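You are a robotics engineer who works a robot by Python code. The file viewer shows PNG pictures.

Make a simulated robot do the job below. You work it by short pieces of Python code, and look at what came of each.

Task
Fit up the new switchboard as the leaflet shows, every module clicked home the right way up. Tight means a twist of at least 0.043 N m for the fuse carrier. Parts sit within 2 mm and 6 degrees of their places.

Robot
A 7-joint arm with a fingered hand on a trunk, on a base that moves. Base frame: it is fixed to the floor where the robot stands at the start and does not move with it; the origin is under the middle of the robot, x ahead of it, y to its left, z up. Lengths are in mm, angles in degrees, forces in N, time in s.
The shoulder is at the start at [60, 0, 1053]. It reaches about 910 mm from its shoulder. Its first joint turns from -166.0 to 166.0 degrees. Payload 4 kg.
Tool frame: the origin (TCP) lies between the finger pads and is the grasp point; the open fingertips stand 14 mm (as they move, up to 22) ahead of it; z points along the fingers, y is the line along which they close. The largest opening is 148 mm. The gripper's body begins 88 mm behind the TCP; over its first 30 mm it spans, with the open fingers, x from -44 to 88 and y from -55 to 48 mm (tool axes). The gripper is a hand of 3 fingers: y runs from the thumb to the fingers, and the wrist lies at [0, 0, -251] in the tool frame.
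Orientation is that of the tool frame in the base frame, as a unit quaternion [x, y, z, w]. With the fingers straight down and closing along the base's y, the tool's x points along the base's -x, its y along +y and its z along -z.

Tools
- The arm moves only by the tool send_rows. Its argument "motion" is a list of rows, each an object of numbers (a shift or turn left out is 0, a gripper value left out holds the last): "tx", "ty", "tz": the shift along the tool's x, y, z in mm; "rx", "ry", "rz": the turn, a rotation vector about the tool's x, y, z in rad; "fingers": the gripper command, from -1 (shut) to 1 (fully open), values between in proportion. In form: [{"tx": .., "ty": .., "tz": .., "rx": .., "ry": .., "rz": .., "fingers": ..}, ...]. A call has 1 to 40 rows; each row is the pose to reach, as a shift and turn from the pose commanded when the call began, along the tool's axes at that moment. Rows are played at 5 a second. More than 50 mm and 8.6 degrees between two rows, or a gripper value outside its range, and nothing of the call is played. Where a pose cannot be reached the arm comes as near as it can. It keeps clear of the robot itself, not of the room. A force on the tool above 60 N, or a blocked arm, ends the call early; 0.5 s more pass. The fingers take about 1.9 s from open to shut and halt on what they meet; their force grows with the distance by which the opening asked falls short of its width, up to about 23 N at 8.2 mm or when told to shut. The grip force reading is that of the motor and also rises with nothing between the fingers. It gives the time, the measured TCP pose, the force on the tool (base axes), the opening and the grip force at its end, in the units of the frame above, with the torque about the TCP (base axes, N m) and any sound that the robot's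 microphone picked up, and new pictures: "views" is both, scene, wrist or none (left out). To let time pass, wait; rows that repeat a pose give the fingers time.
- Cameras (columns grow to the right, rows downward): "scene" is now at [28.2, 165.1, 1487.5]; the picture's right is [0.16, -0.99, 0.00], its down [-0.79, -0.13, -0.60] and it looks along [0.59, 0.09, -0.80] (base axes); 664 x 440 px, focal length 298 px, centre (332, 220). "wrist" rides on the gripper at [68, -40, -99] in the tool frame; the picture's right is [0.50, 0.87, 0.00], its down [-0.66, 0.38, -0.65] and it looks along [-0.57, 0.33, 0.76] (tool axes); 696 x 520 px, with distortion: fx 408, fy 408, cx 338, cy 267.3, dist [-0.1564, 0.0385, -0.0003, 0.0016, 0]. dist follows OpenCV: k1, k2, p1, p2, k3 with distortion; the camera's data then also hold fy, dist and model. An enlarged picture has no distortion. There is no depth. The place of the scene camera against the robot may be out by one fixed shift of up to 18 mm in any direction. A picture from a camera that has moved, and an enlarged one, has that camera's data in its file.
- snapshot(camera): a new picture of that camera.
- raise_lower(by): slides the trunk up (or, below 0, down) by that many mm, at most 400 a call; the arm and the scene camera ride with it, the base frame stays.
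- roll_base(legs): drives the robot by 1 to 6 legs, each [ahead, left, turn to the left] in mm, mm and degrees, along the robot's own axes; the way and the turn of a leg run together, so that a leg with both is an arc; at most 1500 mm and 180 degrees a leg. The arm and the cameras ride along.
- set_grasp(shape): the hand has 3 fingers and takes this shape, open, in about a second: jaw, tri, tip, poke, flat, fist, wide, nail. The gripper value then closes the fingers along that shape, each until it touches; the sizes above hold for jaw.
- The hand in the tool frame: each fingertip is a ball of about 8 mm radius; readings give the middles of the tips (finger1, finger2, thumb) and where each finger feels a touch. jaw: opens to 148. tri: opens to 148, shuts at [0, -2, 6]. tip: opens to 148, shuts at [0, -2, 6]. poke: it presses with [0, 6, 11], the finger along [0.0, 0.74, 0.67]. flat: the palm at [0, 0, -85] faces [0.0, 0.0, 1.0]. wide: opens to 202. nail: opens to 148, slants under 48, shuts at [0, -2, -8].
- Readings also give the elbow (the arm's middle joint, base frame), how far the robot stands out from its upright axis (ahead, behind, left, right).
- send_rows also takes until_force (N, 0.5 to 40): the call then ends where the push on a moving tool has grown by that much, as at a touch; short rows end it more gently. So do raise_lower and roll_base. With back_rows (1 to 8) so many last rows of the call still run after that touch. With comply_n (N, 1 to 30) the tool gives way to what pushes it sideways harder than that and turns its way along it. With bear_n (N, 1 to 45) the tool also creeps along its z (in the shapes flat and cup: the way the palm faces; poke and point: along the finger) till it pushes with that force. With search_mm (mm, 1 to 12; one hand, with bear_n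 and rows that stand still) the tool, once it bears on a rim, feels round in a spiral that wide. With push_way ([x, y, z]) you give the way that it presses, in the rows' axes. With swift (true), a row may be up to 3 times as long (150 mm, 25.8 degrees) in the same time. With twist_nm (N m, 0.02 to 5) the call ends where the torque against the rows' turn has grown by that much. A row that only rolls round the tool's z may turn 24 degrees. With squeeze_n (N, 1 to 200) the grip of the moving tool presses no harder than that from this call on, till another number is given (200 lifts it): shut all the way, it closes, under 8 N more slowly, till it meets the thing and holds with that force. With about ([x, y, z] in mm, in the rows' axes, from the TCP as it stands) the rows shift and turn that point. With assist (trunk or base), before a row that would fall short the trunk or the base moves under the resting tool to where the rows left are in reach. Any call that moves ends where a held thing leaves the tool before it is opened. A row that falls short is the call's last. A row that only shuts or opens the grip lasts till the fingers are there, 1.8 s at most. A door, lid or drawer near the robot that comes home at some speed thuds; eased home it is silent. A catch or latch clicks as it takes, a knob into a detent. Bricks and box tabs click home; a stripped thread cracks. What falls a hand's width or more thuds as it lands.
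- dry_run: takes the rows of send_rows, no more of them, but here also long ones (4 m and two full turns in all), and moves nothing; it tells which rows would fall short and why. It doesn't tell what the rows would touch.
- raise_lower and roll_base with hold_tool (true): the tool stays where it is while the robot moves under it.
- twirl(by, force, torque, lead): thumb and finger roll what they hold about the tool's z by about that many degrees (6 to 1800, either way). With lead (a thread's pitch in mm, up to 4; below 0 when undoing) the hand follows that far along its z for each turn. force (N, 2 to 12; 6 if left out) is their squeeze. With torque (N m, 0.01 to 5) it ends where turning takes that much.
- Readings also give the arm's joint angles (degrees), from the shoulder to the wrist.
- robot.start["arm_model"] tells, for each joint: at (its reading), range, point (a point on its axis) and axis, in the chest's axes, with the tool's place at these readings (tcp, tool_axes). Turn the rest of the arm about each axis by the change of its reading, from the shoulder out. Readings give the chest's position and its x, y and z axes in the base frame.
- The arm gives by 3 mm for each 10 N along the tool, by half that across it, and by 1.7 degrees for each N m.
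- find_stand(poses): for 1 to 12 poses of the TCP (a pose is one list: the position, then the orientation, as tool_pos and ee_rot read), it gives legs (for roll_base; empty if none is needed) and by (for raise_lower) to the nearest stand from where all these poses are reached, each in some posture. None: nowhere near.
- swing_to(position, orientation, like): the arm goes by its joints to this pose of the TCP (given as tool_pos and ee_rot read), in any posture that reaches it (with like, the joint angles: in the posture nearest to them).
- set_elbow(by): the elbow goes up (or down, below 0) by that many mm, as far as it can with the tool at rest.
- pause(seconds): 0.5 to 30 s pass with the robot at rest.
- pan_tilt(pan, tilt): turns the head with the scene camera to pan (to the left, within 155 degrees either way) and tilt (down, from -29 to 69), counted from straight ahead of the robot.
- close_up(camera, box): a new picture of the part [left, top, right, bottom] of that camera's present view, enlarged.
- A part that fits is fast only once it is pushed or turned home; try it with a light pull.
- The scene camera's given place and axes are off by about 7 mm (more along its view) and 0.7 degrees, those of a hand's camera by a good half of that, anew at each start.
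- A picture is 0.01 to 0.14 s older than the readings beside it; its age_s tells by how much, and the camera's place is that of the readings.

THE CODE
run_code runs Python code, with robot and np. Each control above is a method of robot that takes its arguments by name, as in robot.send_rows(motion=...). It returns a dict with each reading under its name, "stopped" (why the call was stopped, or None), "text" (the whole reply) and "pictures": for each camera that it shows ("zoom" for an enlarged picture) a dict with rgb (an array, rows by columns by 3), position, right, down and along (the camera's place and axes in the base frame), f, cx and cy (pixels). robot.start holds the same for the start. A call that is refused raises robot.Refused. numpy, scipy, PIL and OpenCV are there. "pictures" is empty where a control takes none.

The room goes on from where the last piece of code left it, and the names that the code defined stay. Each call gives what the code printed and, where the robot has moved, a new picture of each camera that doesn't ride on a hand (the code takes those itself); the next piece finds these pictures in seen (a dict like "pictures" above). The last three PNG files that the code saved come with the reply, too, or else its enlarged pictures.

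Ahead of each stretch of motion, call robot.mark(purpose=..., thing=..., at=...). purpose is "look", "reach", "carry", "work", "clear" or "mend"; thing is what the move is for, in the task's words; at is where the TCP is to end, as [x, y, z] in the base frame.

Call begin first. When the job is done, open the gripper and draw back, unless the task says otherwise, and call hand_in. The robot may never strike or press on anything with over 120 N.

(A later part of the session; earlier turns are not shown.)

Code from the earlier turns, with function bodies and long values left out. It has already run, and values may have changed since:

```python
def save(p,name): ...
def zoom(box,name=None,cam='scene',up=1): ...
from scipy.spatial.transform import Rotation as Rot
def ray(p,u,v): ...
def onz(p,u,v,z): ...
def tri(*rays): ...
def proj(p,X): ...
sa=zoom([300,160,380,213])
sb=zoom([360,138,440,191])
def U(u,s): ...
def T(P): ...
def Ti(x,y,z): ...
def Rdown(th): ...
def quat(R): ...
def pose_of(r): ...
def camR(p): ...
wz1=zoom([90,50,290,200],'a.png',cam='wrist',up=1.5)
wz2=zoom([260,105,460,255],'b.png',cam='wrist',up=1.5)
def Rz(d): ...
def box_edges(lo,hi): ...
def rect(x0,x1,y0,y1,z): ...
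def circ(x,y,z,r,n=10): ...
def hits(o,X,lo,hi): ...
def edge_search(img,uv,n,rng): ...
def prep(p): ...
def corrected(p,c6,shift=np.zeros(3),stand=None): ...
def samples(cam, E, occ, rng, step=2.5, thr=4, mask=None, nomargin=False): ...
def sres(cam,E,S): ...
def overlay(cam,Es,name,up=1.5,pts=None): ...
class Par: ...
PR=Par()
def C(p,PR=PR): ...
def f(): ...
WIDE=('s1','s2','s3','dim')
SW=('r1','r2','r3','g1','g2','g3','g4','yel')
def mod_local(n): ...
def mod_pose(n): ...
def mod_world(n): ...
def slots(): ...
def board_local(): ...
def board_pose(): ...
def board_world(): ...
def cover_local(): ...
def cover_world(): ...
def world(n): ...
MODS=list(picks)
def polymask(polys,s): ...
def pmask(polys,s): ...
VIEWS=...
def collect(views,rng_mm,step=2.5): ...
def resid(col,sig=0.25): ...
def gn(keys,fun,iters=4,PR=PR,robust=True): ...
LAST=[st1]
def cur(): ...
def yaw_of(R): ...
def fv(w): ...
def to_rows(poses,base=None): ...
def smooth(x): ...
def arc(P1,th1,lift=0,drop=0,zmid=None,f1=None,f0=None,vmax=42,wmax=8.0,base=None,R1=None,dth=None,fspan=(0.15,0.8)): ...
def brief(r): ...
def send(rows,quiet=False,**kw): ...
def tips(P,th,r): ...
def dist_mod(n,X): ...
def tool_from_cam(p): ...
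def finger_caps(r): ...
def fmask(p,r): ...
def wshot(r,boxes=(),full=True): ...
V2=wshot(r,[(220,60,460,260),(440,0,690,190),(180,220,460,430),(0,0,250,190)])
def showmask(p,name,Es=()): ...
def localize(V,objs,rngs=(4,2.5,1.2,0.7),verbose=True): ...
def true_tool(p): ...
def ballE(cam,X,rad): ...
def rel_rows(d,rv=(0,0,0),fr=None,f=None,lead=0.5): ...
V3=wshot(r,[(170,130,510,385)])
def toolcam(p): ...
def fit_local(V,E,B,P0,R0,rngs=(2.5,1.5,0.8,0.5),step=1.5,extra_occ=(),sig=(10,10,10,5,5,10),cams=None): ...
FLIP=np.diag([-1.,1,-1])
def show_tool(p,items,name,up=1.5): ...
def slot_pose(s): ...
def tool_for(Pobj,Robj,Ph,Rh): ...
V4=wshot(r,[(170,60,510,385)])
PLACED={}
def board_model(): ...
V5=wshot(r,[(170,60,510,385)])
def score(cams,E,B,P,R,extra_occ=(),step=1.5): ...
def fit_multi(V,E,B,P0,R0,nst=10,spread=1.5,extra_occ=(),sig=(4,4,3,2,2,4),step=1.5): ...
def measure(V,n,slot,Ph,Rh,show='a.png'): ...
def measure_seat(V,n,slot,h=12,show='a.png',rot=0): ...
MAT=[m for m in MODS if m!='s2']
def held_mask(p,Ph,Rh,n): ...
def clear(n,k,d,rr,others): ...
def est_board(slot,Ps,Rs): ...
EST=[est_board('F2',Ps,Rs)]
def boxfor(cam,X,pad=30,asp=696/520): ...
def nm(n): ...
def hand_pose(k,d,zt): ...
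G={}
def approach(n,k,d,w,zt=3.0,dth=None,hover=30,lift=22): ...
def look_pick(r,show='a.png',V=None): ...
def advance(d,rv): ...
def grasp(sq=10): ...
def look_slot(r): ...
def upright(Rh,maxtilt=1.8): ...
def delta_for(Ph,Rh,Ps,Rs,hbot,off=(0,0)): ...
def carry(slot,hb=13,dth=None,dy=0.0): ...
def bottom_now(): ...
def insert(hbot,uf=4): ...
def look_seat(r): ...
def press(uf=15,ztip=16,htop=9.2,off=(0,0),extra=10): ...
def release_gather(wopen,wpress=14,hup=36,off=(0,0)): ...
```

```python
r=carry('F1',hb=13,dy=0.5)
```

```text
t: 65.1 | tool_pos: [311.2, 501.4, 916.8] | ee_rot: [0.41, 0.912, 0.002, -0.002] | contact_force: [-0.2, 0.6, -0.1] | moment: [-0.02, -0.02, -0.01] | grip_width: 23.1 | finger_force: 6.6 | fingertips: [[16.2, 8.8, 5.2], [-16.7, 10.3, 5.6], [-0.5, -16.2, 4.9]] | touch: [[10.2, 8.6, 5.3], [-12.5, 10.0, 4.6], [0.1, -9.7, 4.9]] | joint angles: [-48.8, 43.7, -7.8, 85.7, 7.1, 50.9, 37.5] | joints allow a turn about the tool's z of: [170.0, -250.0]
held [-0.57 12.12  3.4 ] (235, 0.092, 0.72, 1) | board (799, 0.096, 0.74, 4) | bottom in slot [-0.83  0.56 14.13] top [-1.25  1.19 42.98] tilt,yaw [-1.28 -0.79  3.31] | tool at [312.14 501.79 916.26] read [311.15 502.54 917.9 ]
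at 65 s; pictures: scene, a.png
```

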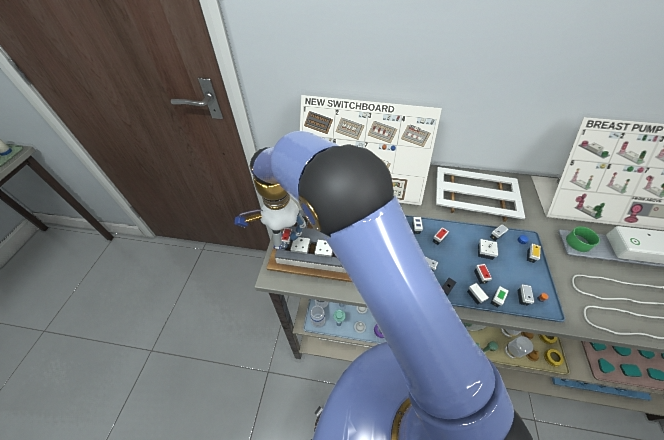

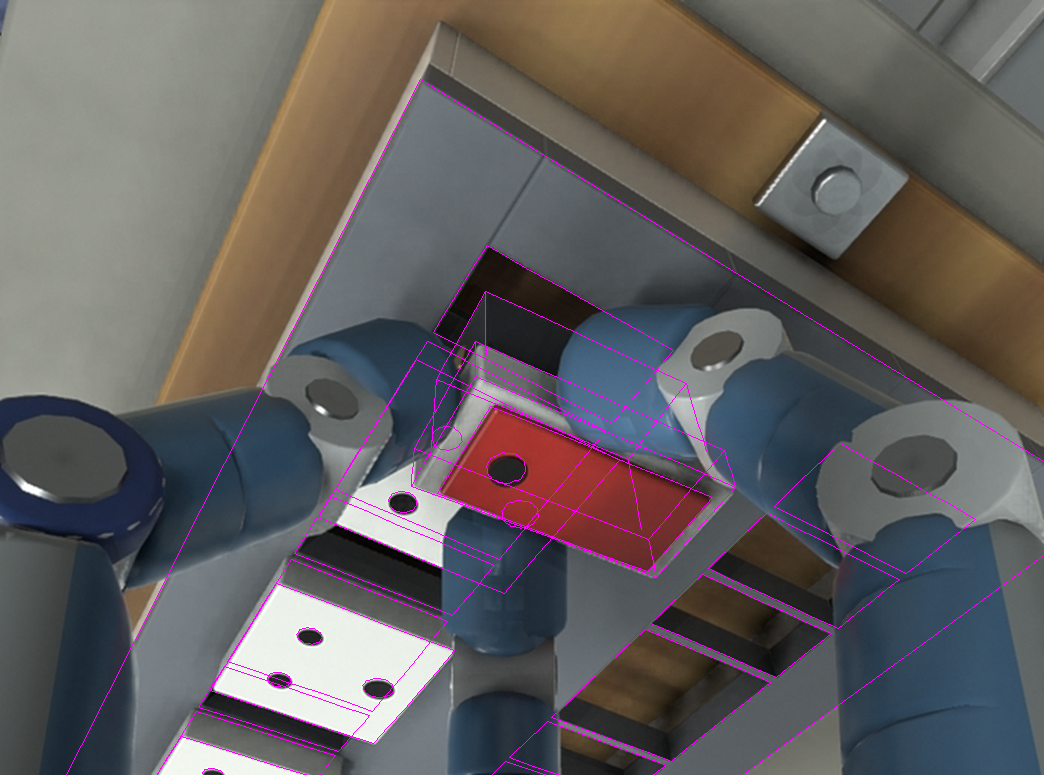

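```python
def look_slot(r):
    boxes=[(170,60,510,385)] if G['n'] in WIDE else [(150,60,550,400),(250,175,510,400)]
    V=wshot(r,boxes); G['V']=V
    G['Ph'],G['Rh'],G['Ps'],G['Rs']=measure(V,G['n'],G['slot'],G['Ph'],G['Rh']); EST[0]=est_board(G['slot'],G['Ps'],G['Rs'])
def lower_to(h):
    d,rv=delta_for(G['Ph'],G['Rh'],G['Ps'],G['Rs'],h); print('move',d,np.degrees(rv))
    r=send(rel_rows(d,rv,fr=[0.25,0.7,1.0],lead=0.25),views='wrist'); look_slot(r); return r
r=lower_to(2.5)
```

```text
move [-0.4  -0.94 11.74] [-0.59  0.39  3.31]
t: 66.1 | tool_pos: [310.1, 500.0, 906.2] | ee_rot: [0.435, 0.9, 0.008, -0.003] | contact_force: [-0.1, 1.0, 0.7] | moment: [0.03, 0.04, -0.01] | grip_width: 24.2 | finger_force: 7.3 | fingertips: [[16.2, 8.8, 5.2], [-16.7, 10.3, 5.6], [0.4, -17.4, 4.6]] | touch: [[10.7, 8.7, 4.8], [-12.3, 9.3, 5.0], [0.2, -9.8, 4.9]] | joint angles: [-49.4, 44.3, -8.4, 86.9, 7.9, 48.4, 40.1] | joints allow a turn about the tool's z of: [160.0, -250.0]
held [-0.66 12.02  3.05] (386, 0.106, 0.74, 5) | board (1046, 0.091, 0.75, 4) | bottom in slot [-0.12 -0.22  3.27] top [-0.05  0.66 32.12] tilt,yaw [-1.75  0.14 -0.39] | tool at [312.13 501.14 904.93] read [310.77 501.51 906.89]
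at 66 s; pictures: scene, a.png
```

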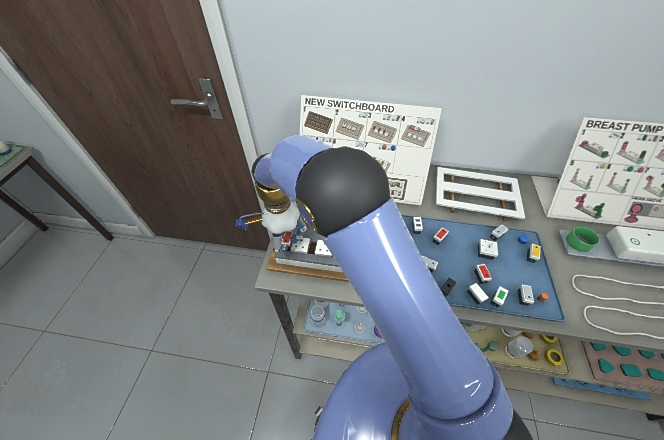

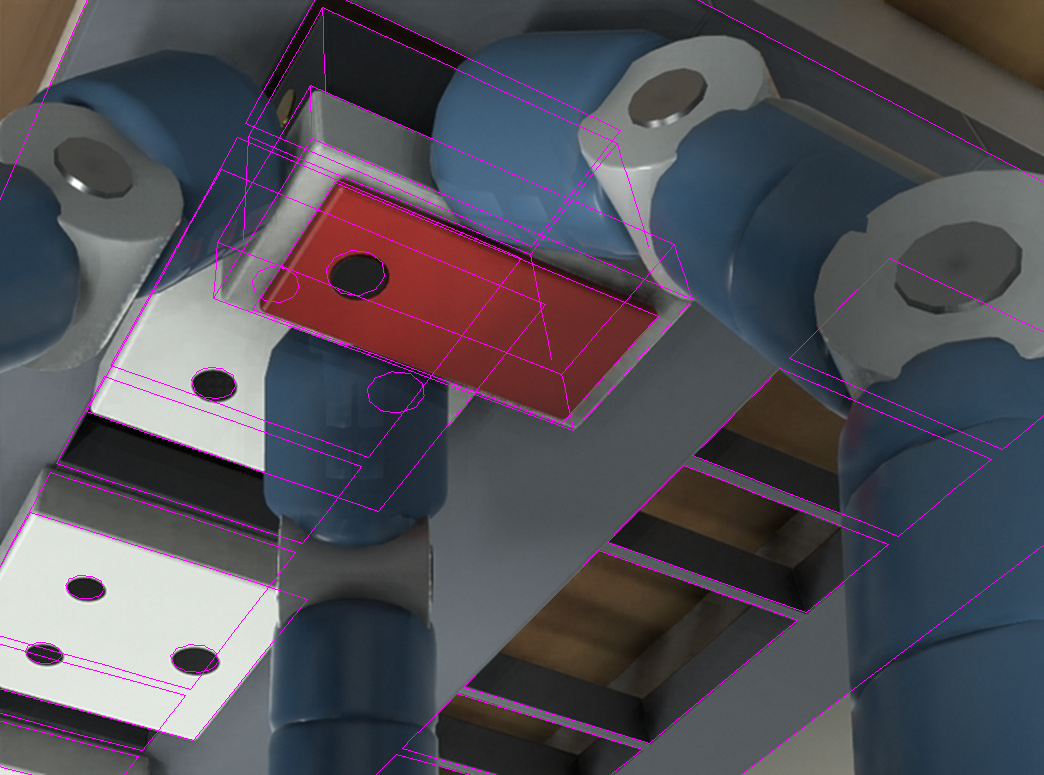

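```python
def look_slot(r):
    boxes=[(170,60,510,385)] if G['n'] in WIDE else [(150,60,550,400),(230,145,510,375)]
    V=wshot(r,boxes); G['V']=V
    G['Ph'],G['Rh'],G['Ps'],G['Rs']=measure(V,G['n'],G['slot'],G['Ph'],G['Rh']); EST[0]=est_board(G['slot'],G['Ps'],G['Rs'])
r=insert(-6,uf=3)
```

```text
t: 67.1 | tool_pos: [310.3, 500.0, 896.5] | ee_rot: [0.435, 0.9, 0.014, 0.004] | contact_force: [0.3, -0.1, 2.3] | moment: [-0.01, 0.0, -0.03] | grip_width: 23.6 | finger_force: 7.4 | fingertips: [[16.2, 8.8, 5.2], [-16.7, 10.3, 5.6], [-0.1, -16.7, 5.8]] | touch: [[10.1, 9.2, 4.4], [-11.4, 9.8, 4.4], [0.0, -10.7, 4.1]] | joint angles: [-50.3, 45.0, -8.9, 87.8, 7.3, 46.4, 40.9] | joints allow a turn about the tool's z of: [160.0, -250.0]
held [-0.3  11.81  2.37] (345, 0.117, 0.66, 1) | board (927, 0.089, 0.73, 4) | bottom in slot [-0.41  0.63 -5.4 ] top [-0.43  0.25 23.45] tilt,yaw [ 0.76 -0.05  0.19] | tool at [311.9  501.04 895.35] read [310.18 502.8  897.16]
at 67 s; pictures: scene, a.png
```

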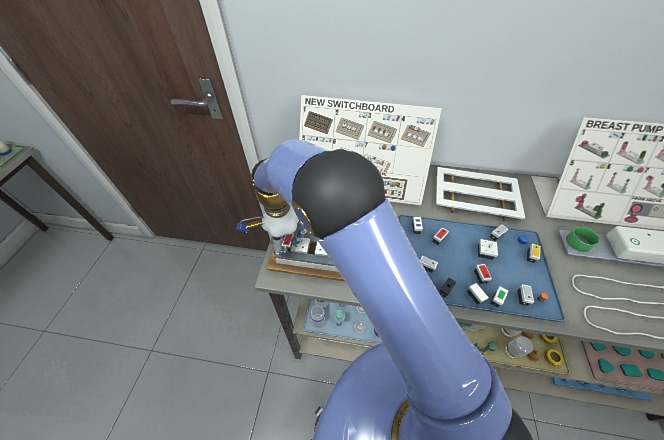

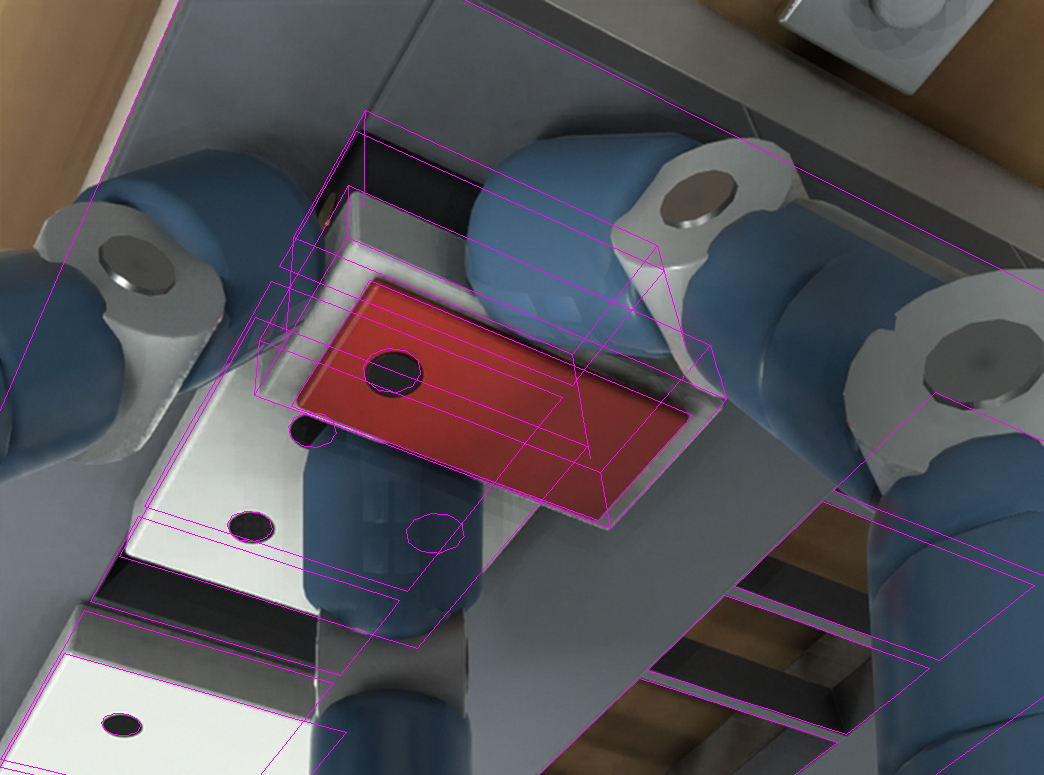

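```python
def release(wopen,up=7):
    robot.mark(purpose='work',thing=nm(G['n']),at=[float(v) for v in slot_pose(G['slot'])[0]+[0,0,26]])
    rows=[dict(tz=-up*a,fingers=fv(wopen)) for a in (0.06,0.2,0.6,1.0)]
    r=send(rows,views='wrist'); look_seat(r); return r
r=release(36)
```

```text
t: 69.1 | tool_pos: [309.7, 501.6, 902.3] | ee_rot: [0.435, 0.901, 0.015, 0.004] | contact_force: [0.1, -0.4, -0.5] | moment: [-0.01, 0.02, 0.01] | grip_width: 36.4 | finger_force: 0.1 | fingertips: [[22.8, 13.2, 6.5], [-22.9, 13.4, 6.3], [0.2, -26.0, 5.7]] | joint angles: [-50.3, 44.3, -8.9, 87.6, 7.2, 47.2, 41.0] | joints allow a turn about the tool's z of: [160.0, -250.0]
seat r1 F1 h 21.75 0.4 top [ 0.19 -0.25 21.57] tilt [-1.18 -1.34 -0.86] (272, 0.128) board (845, 0.093, 0.75, 4) slot in tool [-1.56 10.27 32.4 ]
at 69 s; pictures: scene, a.png
```

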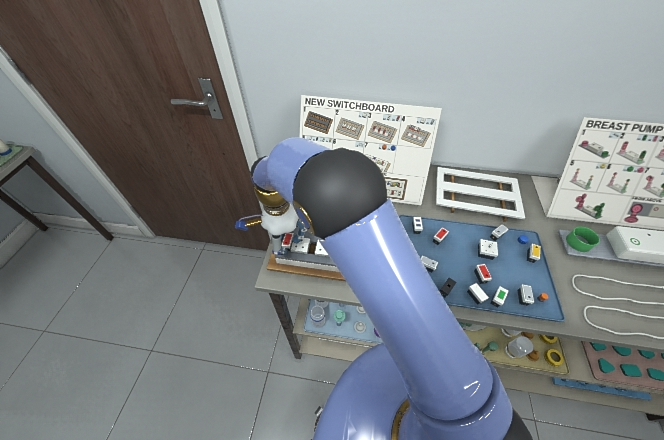

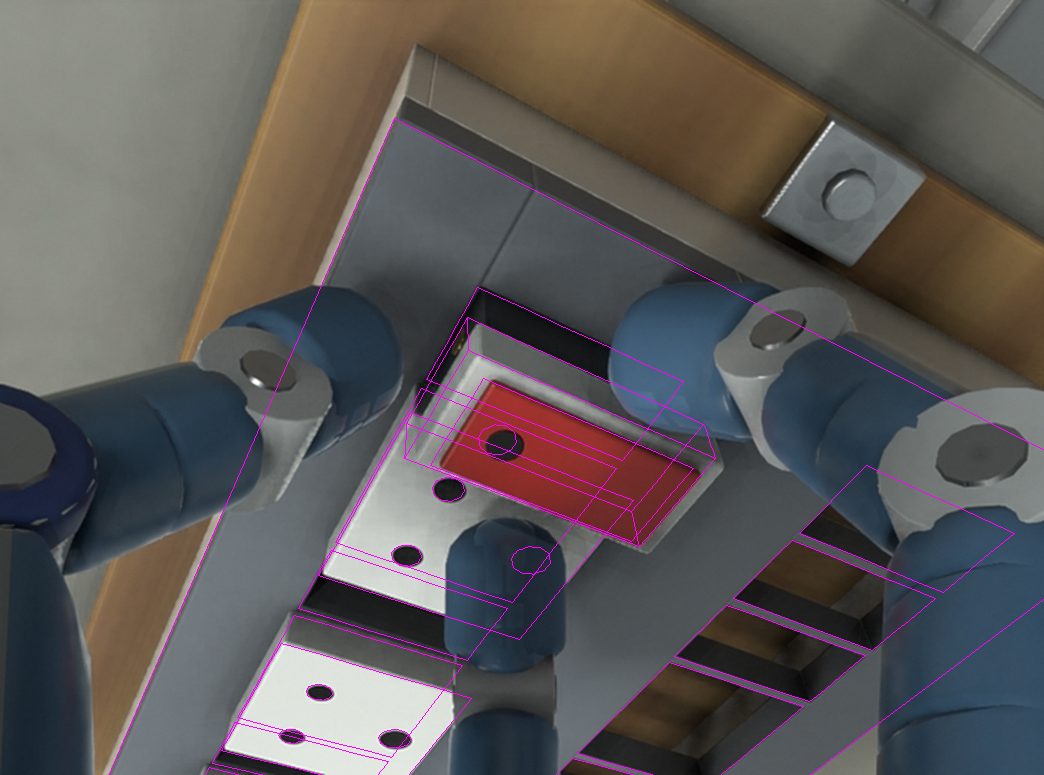

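```python
V=wshot(LAST[0],[(150,60,550,400),(250,170,510,390)]); E,B=mod_local('r1'); Ps,Rs=G['Ps'],G['Rs']
Eb,Bb=board_model(); x,y,_,_=slots()['F1']; off=np.array([x,y,0]); occ=[(Ps,Rs,lo-off,hi-off) for lo,hi in Bb]+[(Ps,Rs,np.array([-100,-100,-20.]),np.array([100,100,0.]))]
Pm,Rm,q=fit_multi(V,E,B,Ps+Rs@[0,1.5,22.5],Rs,nst=30,spread=1.5,extra_occ=occ,sig=(3,3,3,4,4,2))
print(Rs.T@(Pm-Ps),Rot.from_matrix(Rs.T@Rm).as_rotvec(degrees=True),q, Rs.T@(Pm+Rm@[0,0,-28.85]-Ps))
show_tool(V[-1],[(E,Pm,Rm)],'a.png'); save(V[-1],'b.png')
p=zoom([270,225,315,262],'c.png',up=1.2)
```

```text
[ 0.2   1.01 22.13] [ 1.47 -0.85 -0.53] (578, 0.117, 0.72, 8) [ 0.63  1.75 -6.71]
at 69 s; pictures: a.png, b.png, c.png
```

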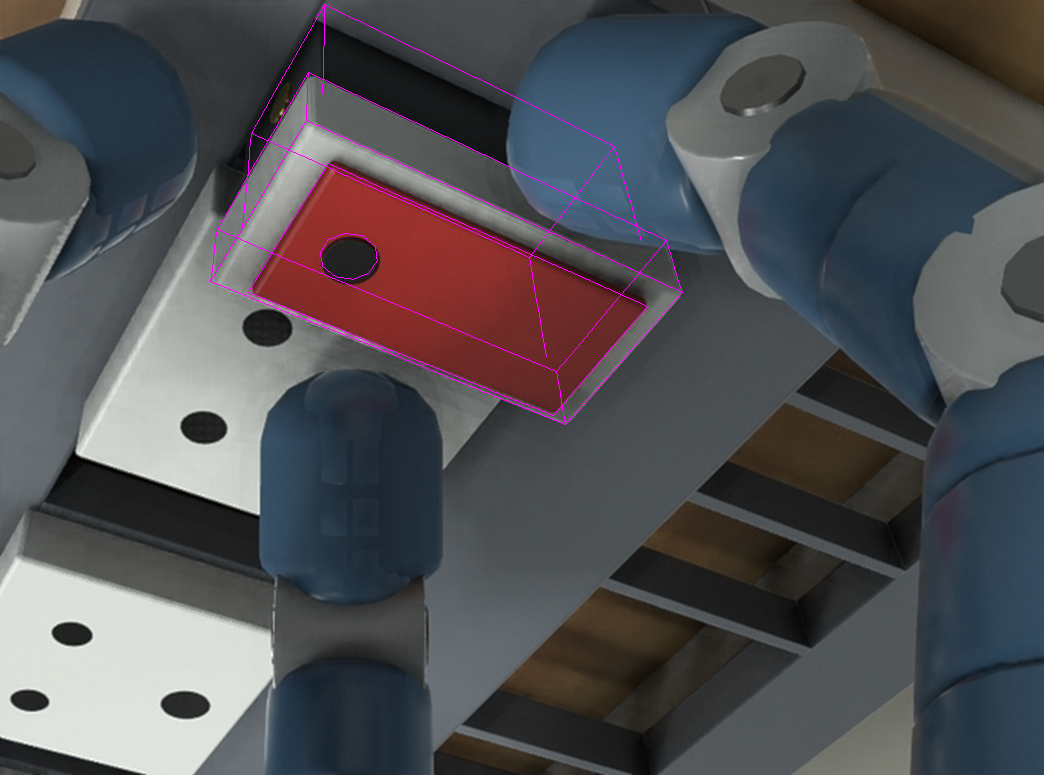

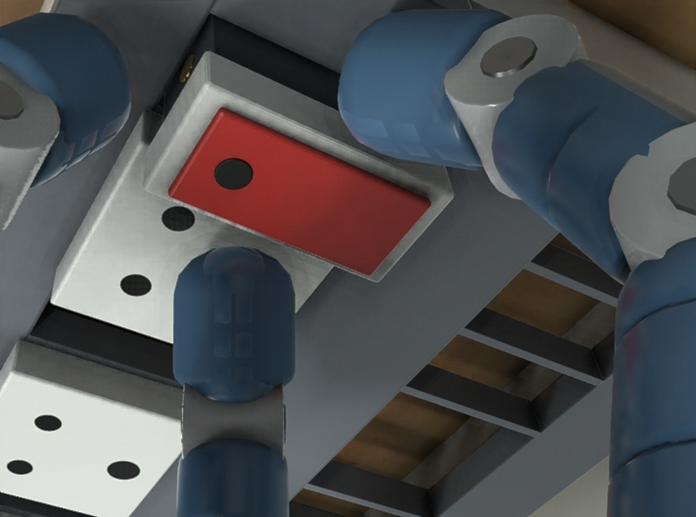

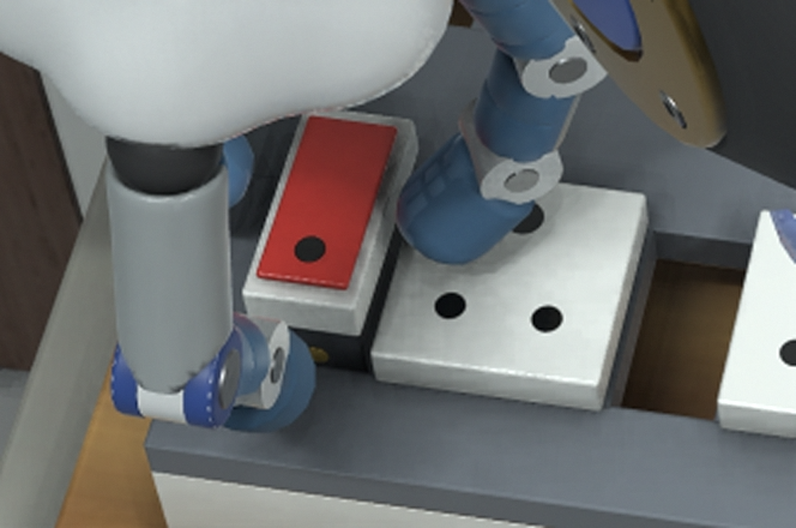

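```python
def gather(hup,off=(0,0),w=0):
    Ps,Rs=G['Ps'],G['Rs']; Rd=Rs@upright(Rs,90).T; rv=Rot.from_matrix(Rd).as_rotvec()
    T=Ps+Rs@np.array([off[0],off[1],hup]); w0=LAST[0]['grip_width']; rows=[]
    for a,b,c in ((0.45,0,0),(0.95,0.1,0),(1.12,0.55,0.35),(1.12,0.95,0.7),(1.0,1,1)):
        v=np.r_[T[0]*b,T[1]*b,T[2]*a,rv*b]; rows.append(dict({k:round(float(x),5) for k,x in zip(('tx','ty','tz','rx','ry','rz'),v)},fingers=fv(w0+(w-w0)*c) if c else fv(36)))
    r=send(rows,views='wrist'); return r
r=gather(43.5,off=(0,0))
V=wshot(r,[(170,60,510,385)]); save(V[1],'a.png'); p=zoom([270,220,315,262],'c.png',up=1.2)
```

```text
t: 70.6 | tool_pos: [320.1, 507.1, 913.0] | ee_rot: [0.433, 0.901, -0.003, -0.006] | contact_force: [0.3, 0.4, -0.7] | moment: [-0.02, 0.01, 0.0] | grip_width: 4.8 | finger_force: 0.0 | fingertips: [[10.0, 6.3, 5.4], [-10.0, 4.6, 5.5], [0.8, -10.1, 6.4]] | joint angles: [-47.7, 45.4, -7.9, 83.1, 8.1, 52.2, 38.7] | joints allow a turn about the tool's z of: [160.0, -250.0]
at 71 s; pictures: scene, a.png, c.png
```

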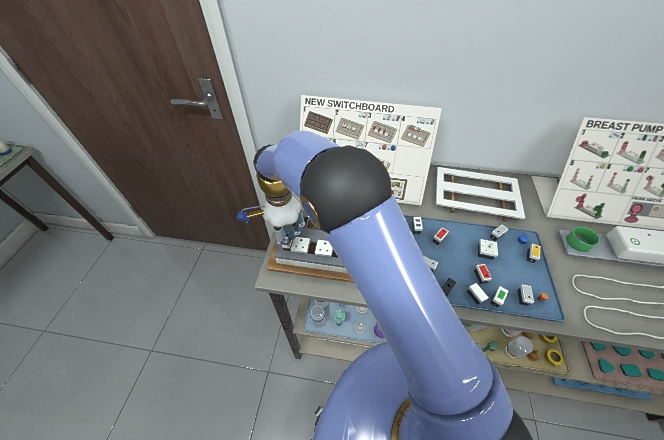

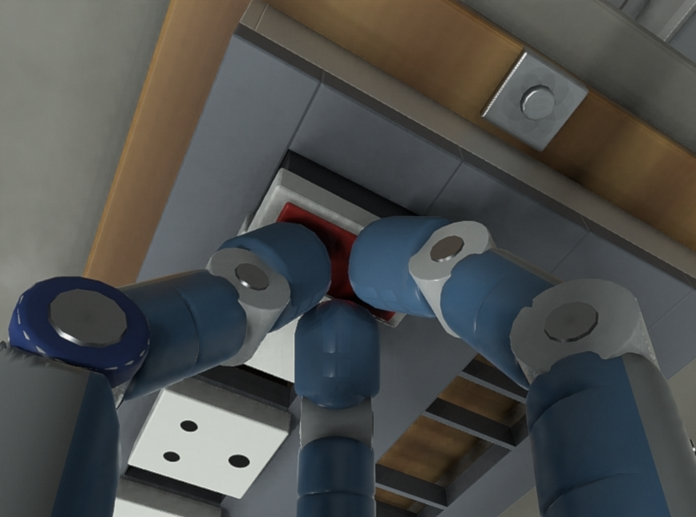

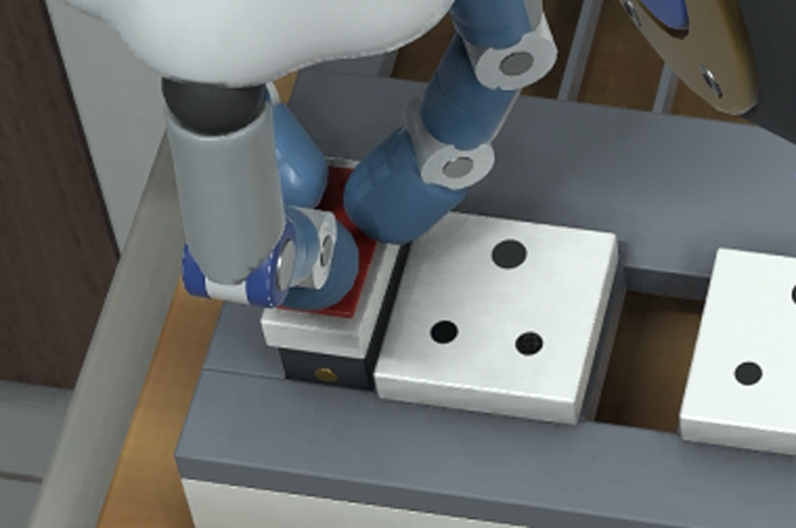

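```python
rows=[dict(tz=z,fingers=-1) for z in (2.5,5,8,11,14,16.5,19,21.5,24,26.5)]
r=send(rows,until_force=15,views='wrist'); look_seat(r); p=zoom([270,220,315,262],'c.png',up=1.2)
```

```text
t: 73.1 | tool_pos: [320.9, 506.7, 897.7] | ee_rot: [0.433, 0.901, -0.003, -0.006] | contact_force: [-0.1, 0.2, 2.1] | moment: [-0.04, -0.01, 0.0] | grip_width: 0.0 | finger_force: 10.2 | fingertips: [[6.1, 4.9, 5.7], [-6.1, 3.7, 6.2], [-0.3, -5.6, 6.5]] | joint angles: [-47.5, 46.9, -7.7, 83.6, 8.1, 50.2, 38.6] | joints allow a turn about the tool's z of: [160.0, -250.0] | heard: snap | stopped in row 10: the force on the tool changed by as much as was asked; the commanded pose now lies on the row's line, as far along as the tool got
seat r1 F1 h 18.25 0.5 top [-0.01  0.18 18.19] tilt [ 0.13 -0.97  0.05] (69, 0.051) board (618, 0.091, 0.68, 4) slot in tool [ 0.29  0.68 26.74]
at 73 s; pictures: scene, a.png, c.png
```

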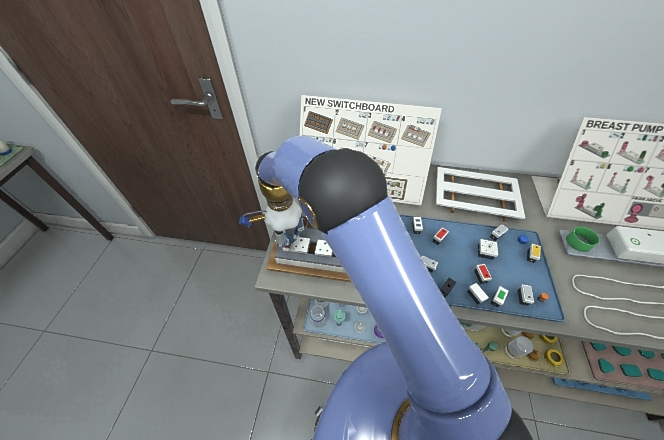

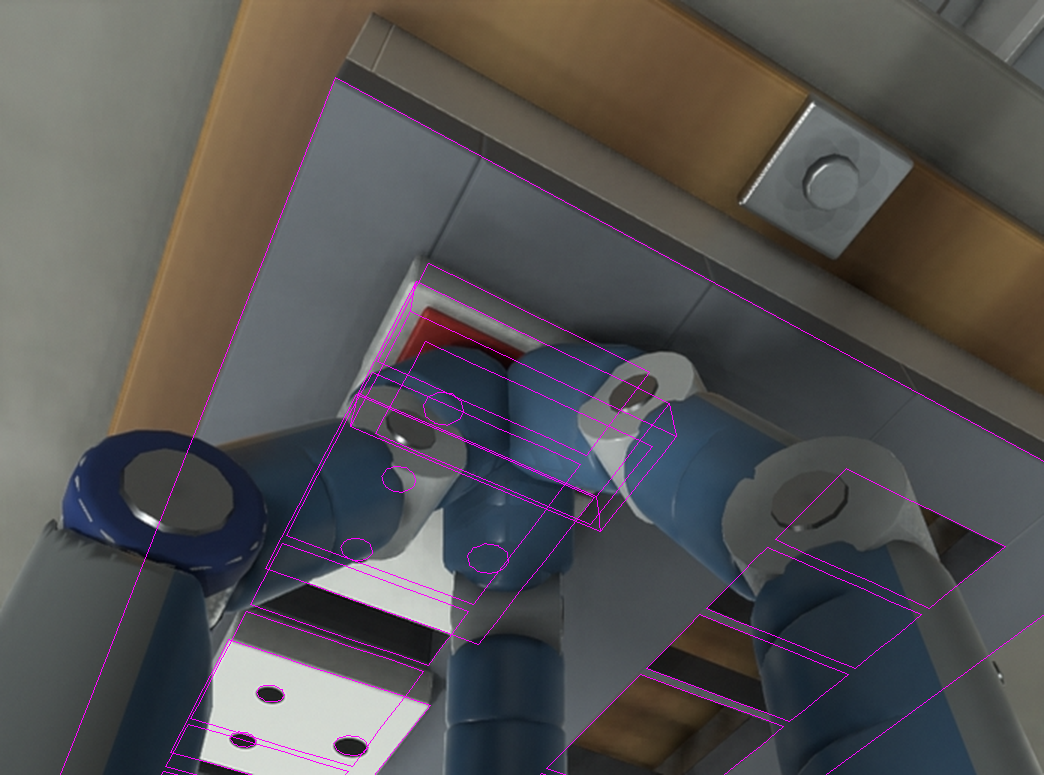

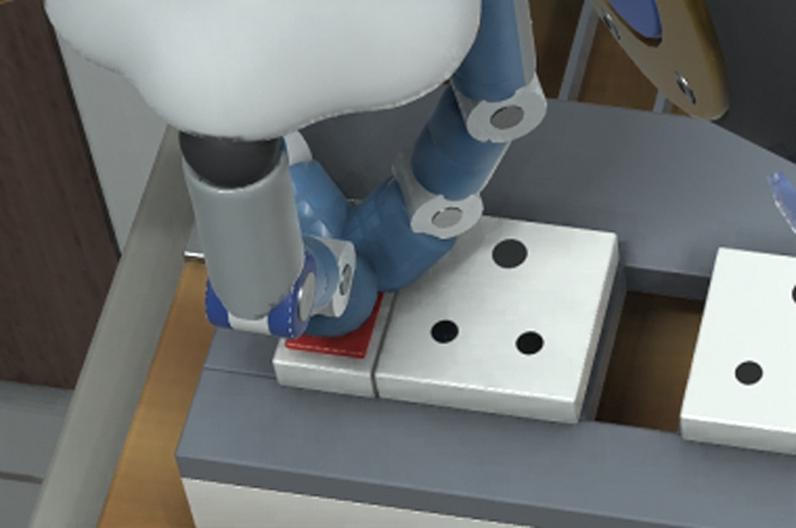

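```python
PLACED['F1']=('r1',9.2)
def look_board(r):
    V=wshot(r,[(150,60,550,400)]); G['V']=V; slot=G['slot']
    P,R=tool_from_cam(V[0]); Pb,Rb=board_pose(); Eb,Bb=board_model(); x,y,_,_=slots()[slot]; off=np.array([x,y,0])
    Eb=Eb-off; Bb=[(lo-off,hi-off) for lo,hi in Bb]; Ps0,Rs0=R.T@(Pb+Rb@off-P),R.T@Rb
    W=PR.v['msh'][1 if G['n'] in WIDE else 0]/2+1
    ex=[] if slot in PLACED else [(Ps0,Rs0,np.array([-W,-24,-1.]),np.array([W,24,26.]))]
    Ps,Rs,q=fit_multi(V,Eb,Bb,Ps0,Rs0,nst=5,spread=1.0,step=3,extra_occ=ex,sig=(3,3,3,.5,.5,.5))
    G['Ps'],G['Rs']=Ps,Rs; EST[0]=est_board(slot,Ps,Rs); print('slot in tool',Ps,q); show_tool(V[-1],[(Eb,Ps,Rs)],'a.png')
def let_go_and_gather(wopen=36,hup=45,off=(0,0)):
    robot.mark(purpose='work',thing=nm(G['n']),at=[float(v) for v in slot_pose(G['slot'])[0]+[0,0,26]])
    Ps,Rs=G['Ps'],G['Rs']; Rd=Rs@upright(Rs,90).T; rv=Rot.from_matrix(Rd).as_rotvec()
    T=Ps+Rs@np.array([off[0],off[1],hup]); rows=[]
    for a,b,w in ((0.03,0,wopen),(0.12,0,wopen),(0.5,0,wopen),(0.92,0.08,wopen),(1.1,0.45,wopen-14),(1.1,0.85,wopen-28),(1.0,1,0)):
        v=np.r_[T[0]*b,T[1]*b,T[2]*a,rv*b]; rows.append(dict({k:round(float(x),5) for k,x in zip(('tx','ty','tz','rx','ry','rz'),v)},fingers=fv(w)))
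    r=send(rows,views='wrist'); look_board(r); return r
def press2(uf=15,htop=11.3,off=(0,0),extra=11,f=-1):
    Ps,Rs=G['Ps'],G['Rs']; T=Ps+Rs@np.array([off[0],off[1],htop+16]); zs=[]; z=0
    while z<T[2]+extra: z+= 4 if z<T[2]-3 else 2.5; zs.append(z)
    rows=[dict(tx=round(float(T[0]),3),ty=round(float(T[1]),3),tz=round(float(z),3),fingers=f) for z in zs]
    r=send(rows,until_force=uf,views='wrist')
    if 'snap' in str(r.get('heard','')): PLACED[G['slot']]=(G['n'],9.2); print('PLACED',G['slot'])
    look_board(r); return r
def scene_at(X,half=22,name='c.png',up=1.2):
    s=robot.snapshot(camera='scene')['pictures']['scene']; s['kind']='S'; s['shot']='s1'; u,v=proj(C(s),X)[0]
    return zoom([int(u-half*1.5),int(v-half),int(u+half*1.5),int(v+half)],name,up=up)
def fetch(n,slot,k=0,dth_a=None,dth_c=None,w=44):
    V=approach(n,k,8.5,w,dth=dth_a)
    if G['score']<0.5: print('LOW SCORE'); return False
    r=grasp()
    if not(r['finger_force']>5 and 'touch' in r and G['q'][2]>0.5): print('GRASP?'); return False
    r=carry(slot,hb=14,dy=2.0,dth=dth_c); return r['finger_force']>3
ok=fetch('r3','F3')
```

```text
t: 77.1 | tool_pos: [663.4, 97.6, 888.5] | ee_rot: [0.293, 0.956, -0.006, -0.002] | contact_force: [0.5, 0.0, -0.8] | moment: [-0.04, 0.0, 0.0] | grip_width: 43.5 | finger_force: 0.0 | fingertips: [[25.0, 14.5, 5.7], [-25.9, 14.7, 6.3], [-0.4, -29.7, 5.8]] | joint angles: [16.5, 33.7, -7.7, 112.0, 6.6, 35.3, -43.9] | joints allow a turn about the tool's z of: [260.0, -180.0]
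loc [ 0.27 -0.08 -0.62 -0.06  0.03 -0.06] 1105 0.102 score 0.76 module moved [0.02 0.01 0.1 ] -> move [-1.74  1.37 30.7 ] [-0.78 -0.01 -0.28]
t: 79.6 | tool_pos: [664.9, 99.1, 859.2] | ee_rot: [0.294, 0.956, 0.001, 0.003] | contact_force: [0.0, -0.4, -0.1] | moment: [0.0, 0.0, 0.04] | grip_width: 23.2 | finger_force: 10.1 | fingertips: [[17.5, 8.8, 5.8], [-16.4, 8.8, 6.3], [0.1, -18.7, 4.2]] | touch: [[11.8, 9.9, 5.7], [-10.2, 8.0, 6.8], [-0.2, -13.8, 5.3]] | joint angles: [17.1, 37.6, -7.3, 112.3, 8.9, 30.4, -46.3] | joints allow a turn about the tool's z of: [260.0, -180.0]
in hand [0.46 8.77 2.41] [ 0.24 -0.29 -0.69] (283, 0.111, 0.77, 6)
t: 83.4 | tool_pos: [354.9, 448.4, 914.9] | ee_rot: [0.425, 0.905, 0.001, 0.0] | contact_force: [0.2, -0.1, 0.5] | moment: [0.03, -0.03, 0.03] | grip_width: 22.4 | finger_force: 10.5 | fingertips: [[16.9, 10.3, 4.7], [-16.4, 8.8, 6.3], [0.0, -15.8, 4.7]] | touch: [[11.9, 9.8, 4.9], [-11.1, 9.1, 6.0], [-0.5, -10.1, 5.2]] | joint angles: [-42.6, 37.2, -6.3, 98.3, 5.4, 44.6, 34.4] | joints allow a turn about the tool's z of: [180.0, -250.0]
held [ 0.35 12.34  2.91] (387, 0.105, 0.72, 1) | board (1478, 0.1, 0.73, 4) | bottom in slot [-0.17 -1.61 14.12] top [ 0.01 -0.09 42.93] tilt,yaw [-3.01  0.33 -0.64] | tool at [355.7  447.94 915.71] read [355.35 448.41 917.19]
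at 83 s; pictures: scene, b.png, a.png
```

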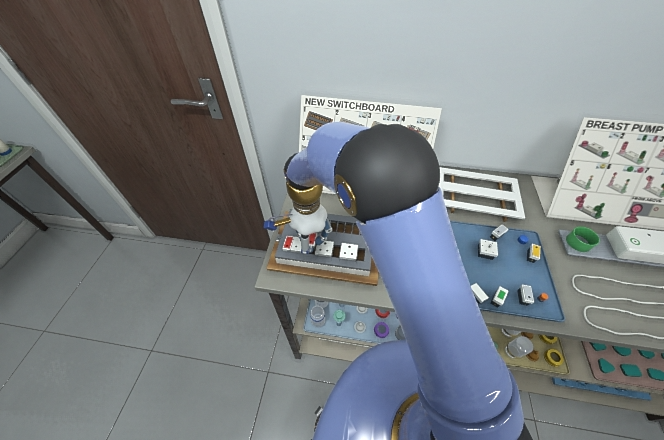

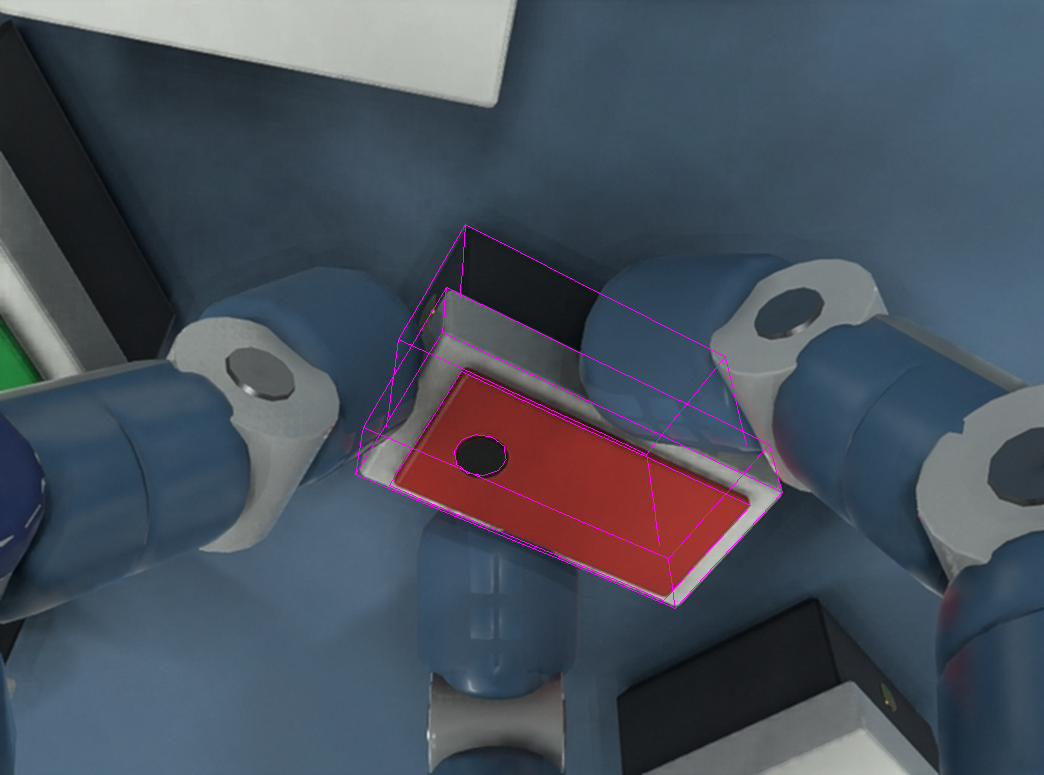

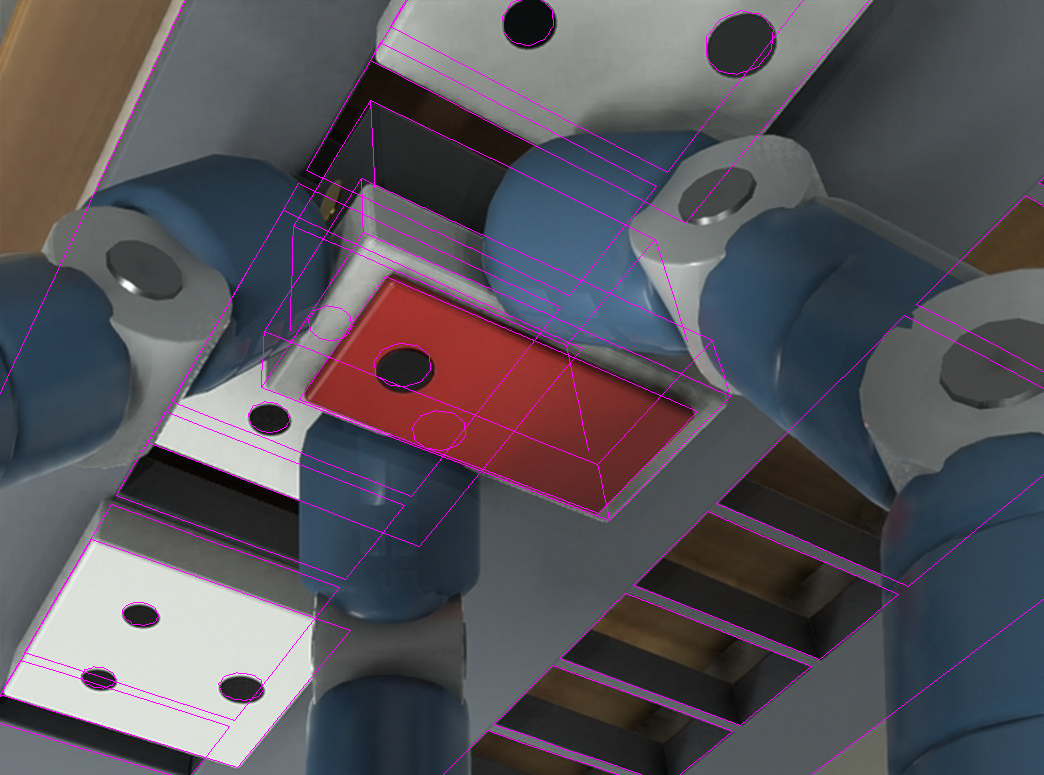

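```python
PR.add('rock2',[0.,0.,0.,0.],2)  # rocker slope, dot lift, rocker y shift, socket dot lift
def mod_local(n):
    Wn,Ww,L,Hf,bn,bw,bl,H=PR.v['msh']; W,b=(Ww,bw) if n in WIDE else (Wn,bn); sl,dl,ys,sdl=PR.v['rock2']
    B=[(np.array([-W/2,-L/2,-Hf]),np.array([W/2,L/2,0])),(np.array([-b/2,-bl/2,-H]),np.array([b/2,bl/2,-Hf]))]
    be=box_edges(*B[1]); be=be[~((be[:,0,2]==-Hf)&(be[:,1,2]==-Hf))]
    E=[box_edges(*B[0]),be]
    if n in SW:
        rw,rl,rh,dy,dr=PR.v['rock']; e=np.concatenate([rect(-rw/2,rw/2,-rl/2+ys,rl/2+ys,rh),circ(0,-dy,rh+dl,dr,16)]); e[:,:,2]+=e[:,:,1]*sl/19; E+=[e]
        B.append((np.array([-rw/2+.2,-rl/2+.2,0]),np.array([rw/2-.2,rl/2-.2,max(0.3,rh-abs(sl)-0.2)])))
    if n in ('s1','s2','s3'):
        by,br,sx,sy,sr=PR.v['sock']; E+=[circ(0,by,sdl,br,16),circ(sx,sy,sdl,sr,16),circ(-sx,sy,sdl,sr,16)]
    if n in EXTRA: E+=[EXTRA[n]()]
    return np.concatenate(E),B
PR.add('xusb',[7.,4.,9.]); PR.add('xgreen',[7.,11.,1.]); PR.add('xfuse',[3.6]); PR.add('xdim',[16.,1.4,0.])
EXTRA={'usb':lambda:np.concatenate([rect(-PR.v['xusb'][0],PR.v['xusb'][0],s*PR.v['xusb'][2]-PR.v['xusb'][1],s*PR.v['xusb'][2]+PR.v['xusb'][1],0.2) for s in (1,-1)]),
 'green':lambda:rect(-PR.v['xgreen'][0],PR.v['xgreen'][0],-PR.v['xgreen'][1],PR.v['xgreen'][1],PR.v['xgreen'][2]),
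 'fuse':lambda:rect(-PR.v['xfuse'][0],PR.v['xfuse'][0],-PR.v['xfuse'][0],PR.v['xfuse'][0],0),
 'dim':lambda:np.concatenate([circ(PR.v['xdim'][0]*np.sin(a),PR.v['xdim'][0]*np.cos(a),0.2,PR.v['xdim'][1],6) for a in np.radians([-120,-60,0,60,120])])}
for n,p,pts,s in (('usb',sa,[(144,234),(192,208),(211,227),(161,253)],1.6),('green',wz1,[(799,411),(886,353),(925,405),(841,465)],1.5),('fuse',wz2,[(520,409),(556,395),(569,422),(534,438)],1.5),('dim',sb,[(172,355),(237,333),(305,413),(238,435),(172,405)],1.6)):
    P,R=mod_pose(n); print(n,[((onz(C(p),U(u,s),U(v,s),P[2])-P)@R)[:2] for u,v in pts])
```

```text
usb [array([-6.45, 13.18]), array([ 7.35, 13.56]), array([7.23, 5.72]), array([-6.87,  5.66])]
green [array([ 6.48, 12.07]), array([  6.23, -11.27]), array([ -6.53, -11.41]), array([-7.23, 12.11])]
fuse [array([4.03, 3.39]), array([ 3.42, -4.72]), array([-3.62, -4.4 ]), array([-3.57,  3.81])]
dim [array([15.94,  8.73]), array([16.03, -9.39]), array([-15.33,  -9.41]), array([-15.06,   8.81]), array([ 0.65, 17.62])]
at 83 s; pictures: none, as the robot has not moved
```

```python
PR.v['xusb']=np.array([7,3.8,9.5]); PR.v['xgreen']=np.array([6.6,11.6,1.]); PR.v['xfuse']=np.array([3.9]); PR.v['xdim']=np.array([18,1.5,0.]); PR.prior['xdim']=(PR.v['xdim'].copy(),np.ones(3))
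keys=[k for k in PR.v if not k.startswith('p_') and (not k.startswith('n_w') or k in ('n_w0','n_w1','n_w2','n_w3','n_w4','n_w5'))]
MAT3=[m for m in MODS if m!='s2']
for rng in (1.0,0.7,0.5):
    COL=collect(VIEWS+[(p,MODS) for p in V2]+[(p,MAT3) for p in V3]+[(p,['board']) for p in V4+V5],rng,step=2)
    for p,L in COL:
        for n,S in L: S['sc']=S['sc']/np.sqrt(np.clip(S['sc']/4,0.4,3))
    gn(keys,lambda:resid(COL),iters=2)
for k in ('cW','msh','rock','rock2','sock','xusb','xgreen','xfuse','xdim','bsh','board','mz'): print(k,PR.v[k])
overlay(C(V2[2]),[mod_world(n)[0] for n in MODS],'b.png')
V=G['V']; G['Ph'],G['Rh'],G['Ps'],G['Rs']=measure(V,G['n'],G['slot'],np.array([0.3,12.3,2.6]),FLIP)
```

```text
cW [ 2.57 -0.6  -6.88 -0.03 -0.16 -0.26]
msh [22.05 44.49 44.67  9.18 19.18 41.86 39.86 28.85]
rock [17.79 37.83  1.97 11.99  2.83]
rock2 [0.   0.61 0.03 0.64]
sock [12.78  3.71  9.5  -9.45  2.82]
xusb [ 6.67  3.33 10.  ]
xgreen [ 7.07 12.1   1.37]
xfuse [3.96]
xdim [17.94  1.3   0.  ]
bsh [259.67 170.11  22.5    2.31  40.89  42.04   9.  ]
board [418.97 457.47 870.03  40.21]
mz [855.47]
held [ 0.36 12.27  2.53] (405, 0.096, 0.77, 7) | board (1603, 0.079, 0.78, 4) | bottom in slot [-0.14 -2.   14.72] top [-0.01 -0.28 43.52] tilt,yaw [-3.43  0.19 -1.48] | tool at [355.59 447.83 915.97] read [355.35 448.41 917.19]
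at 83 s; pictures: b.png, a.png
```

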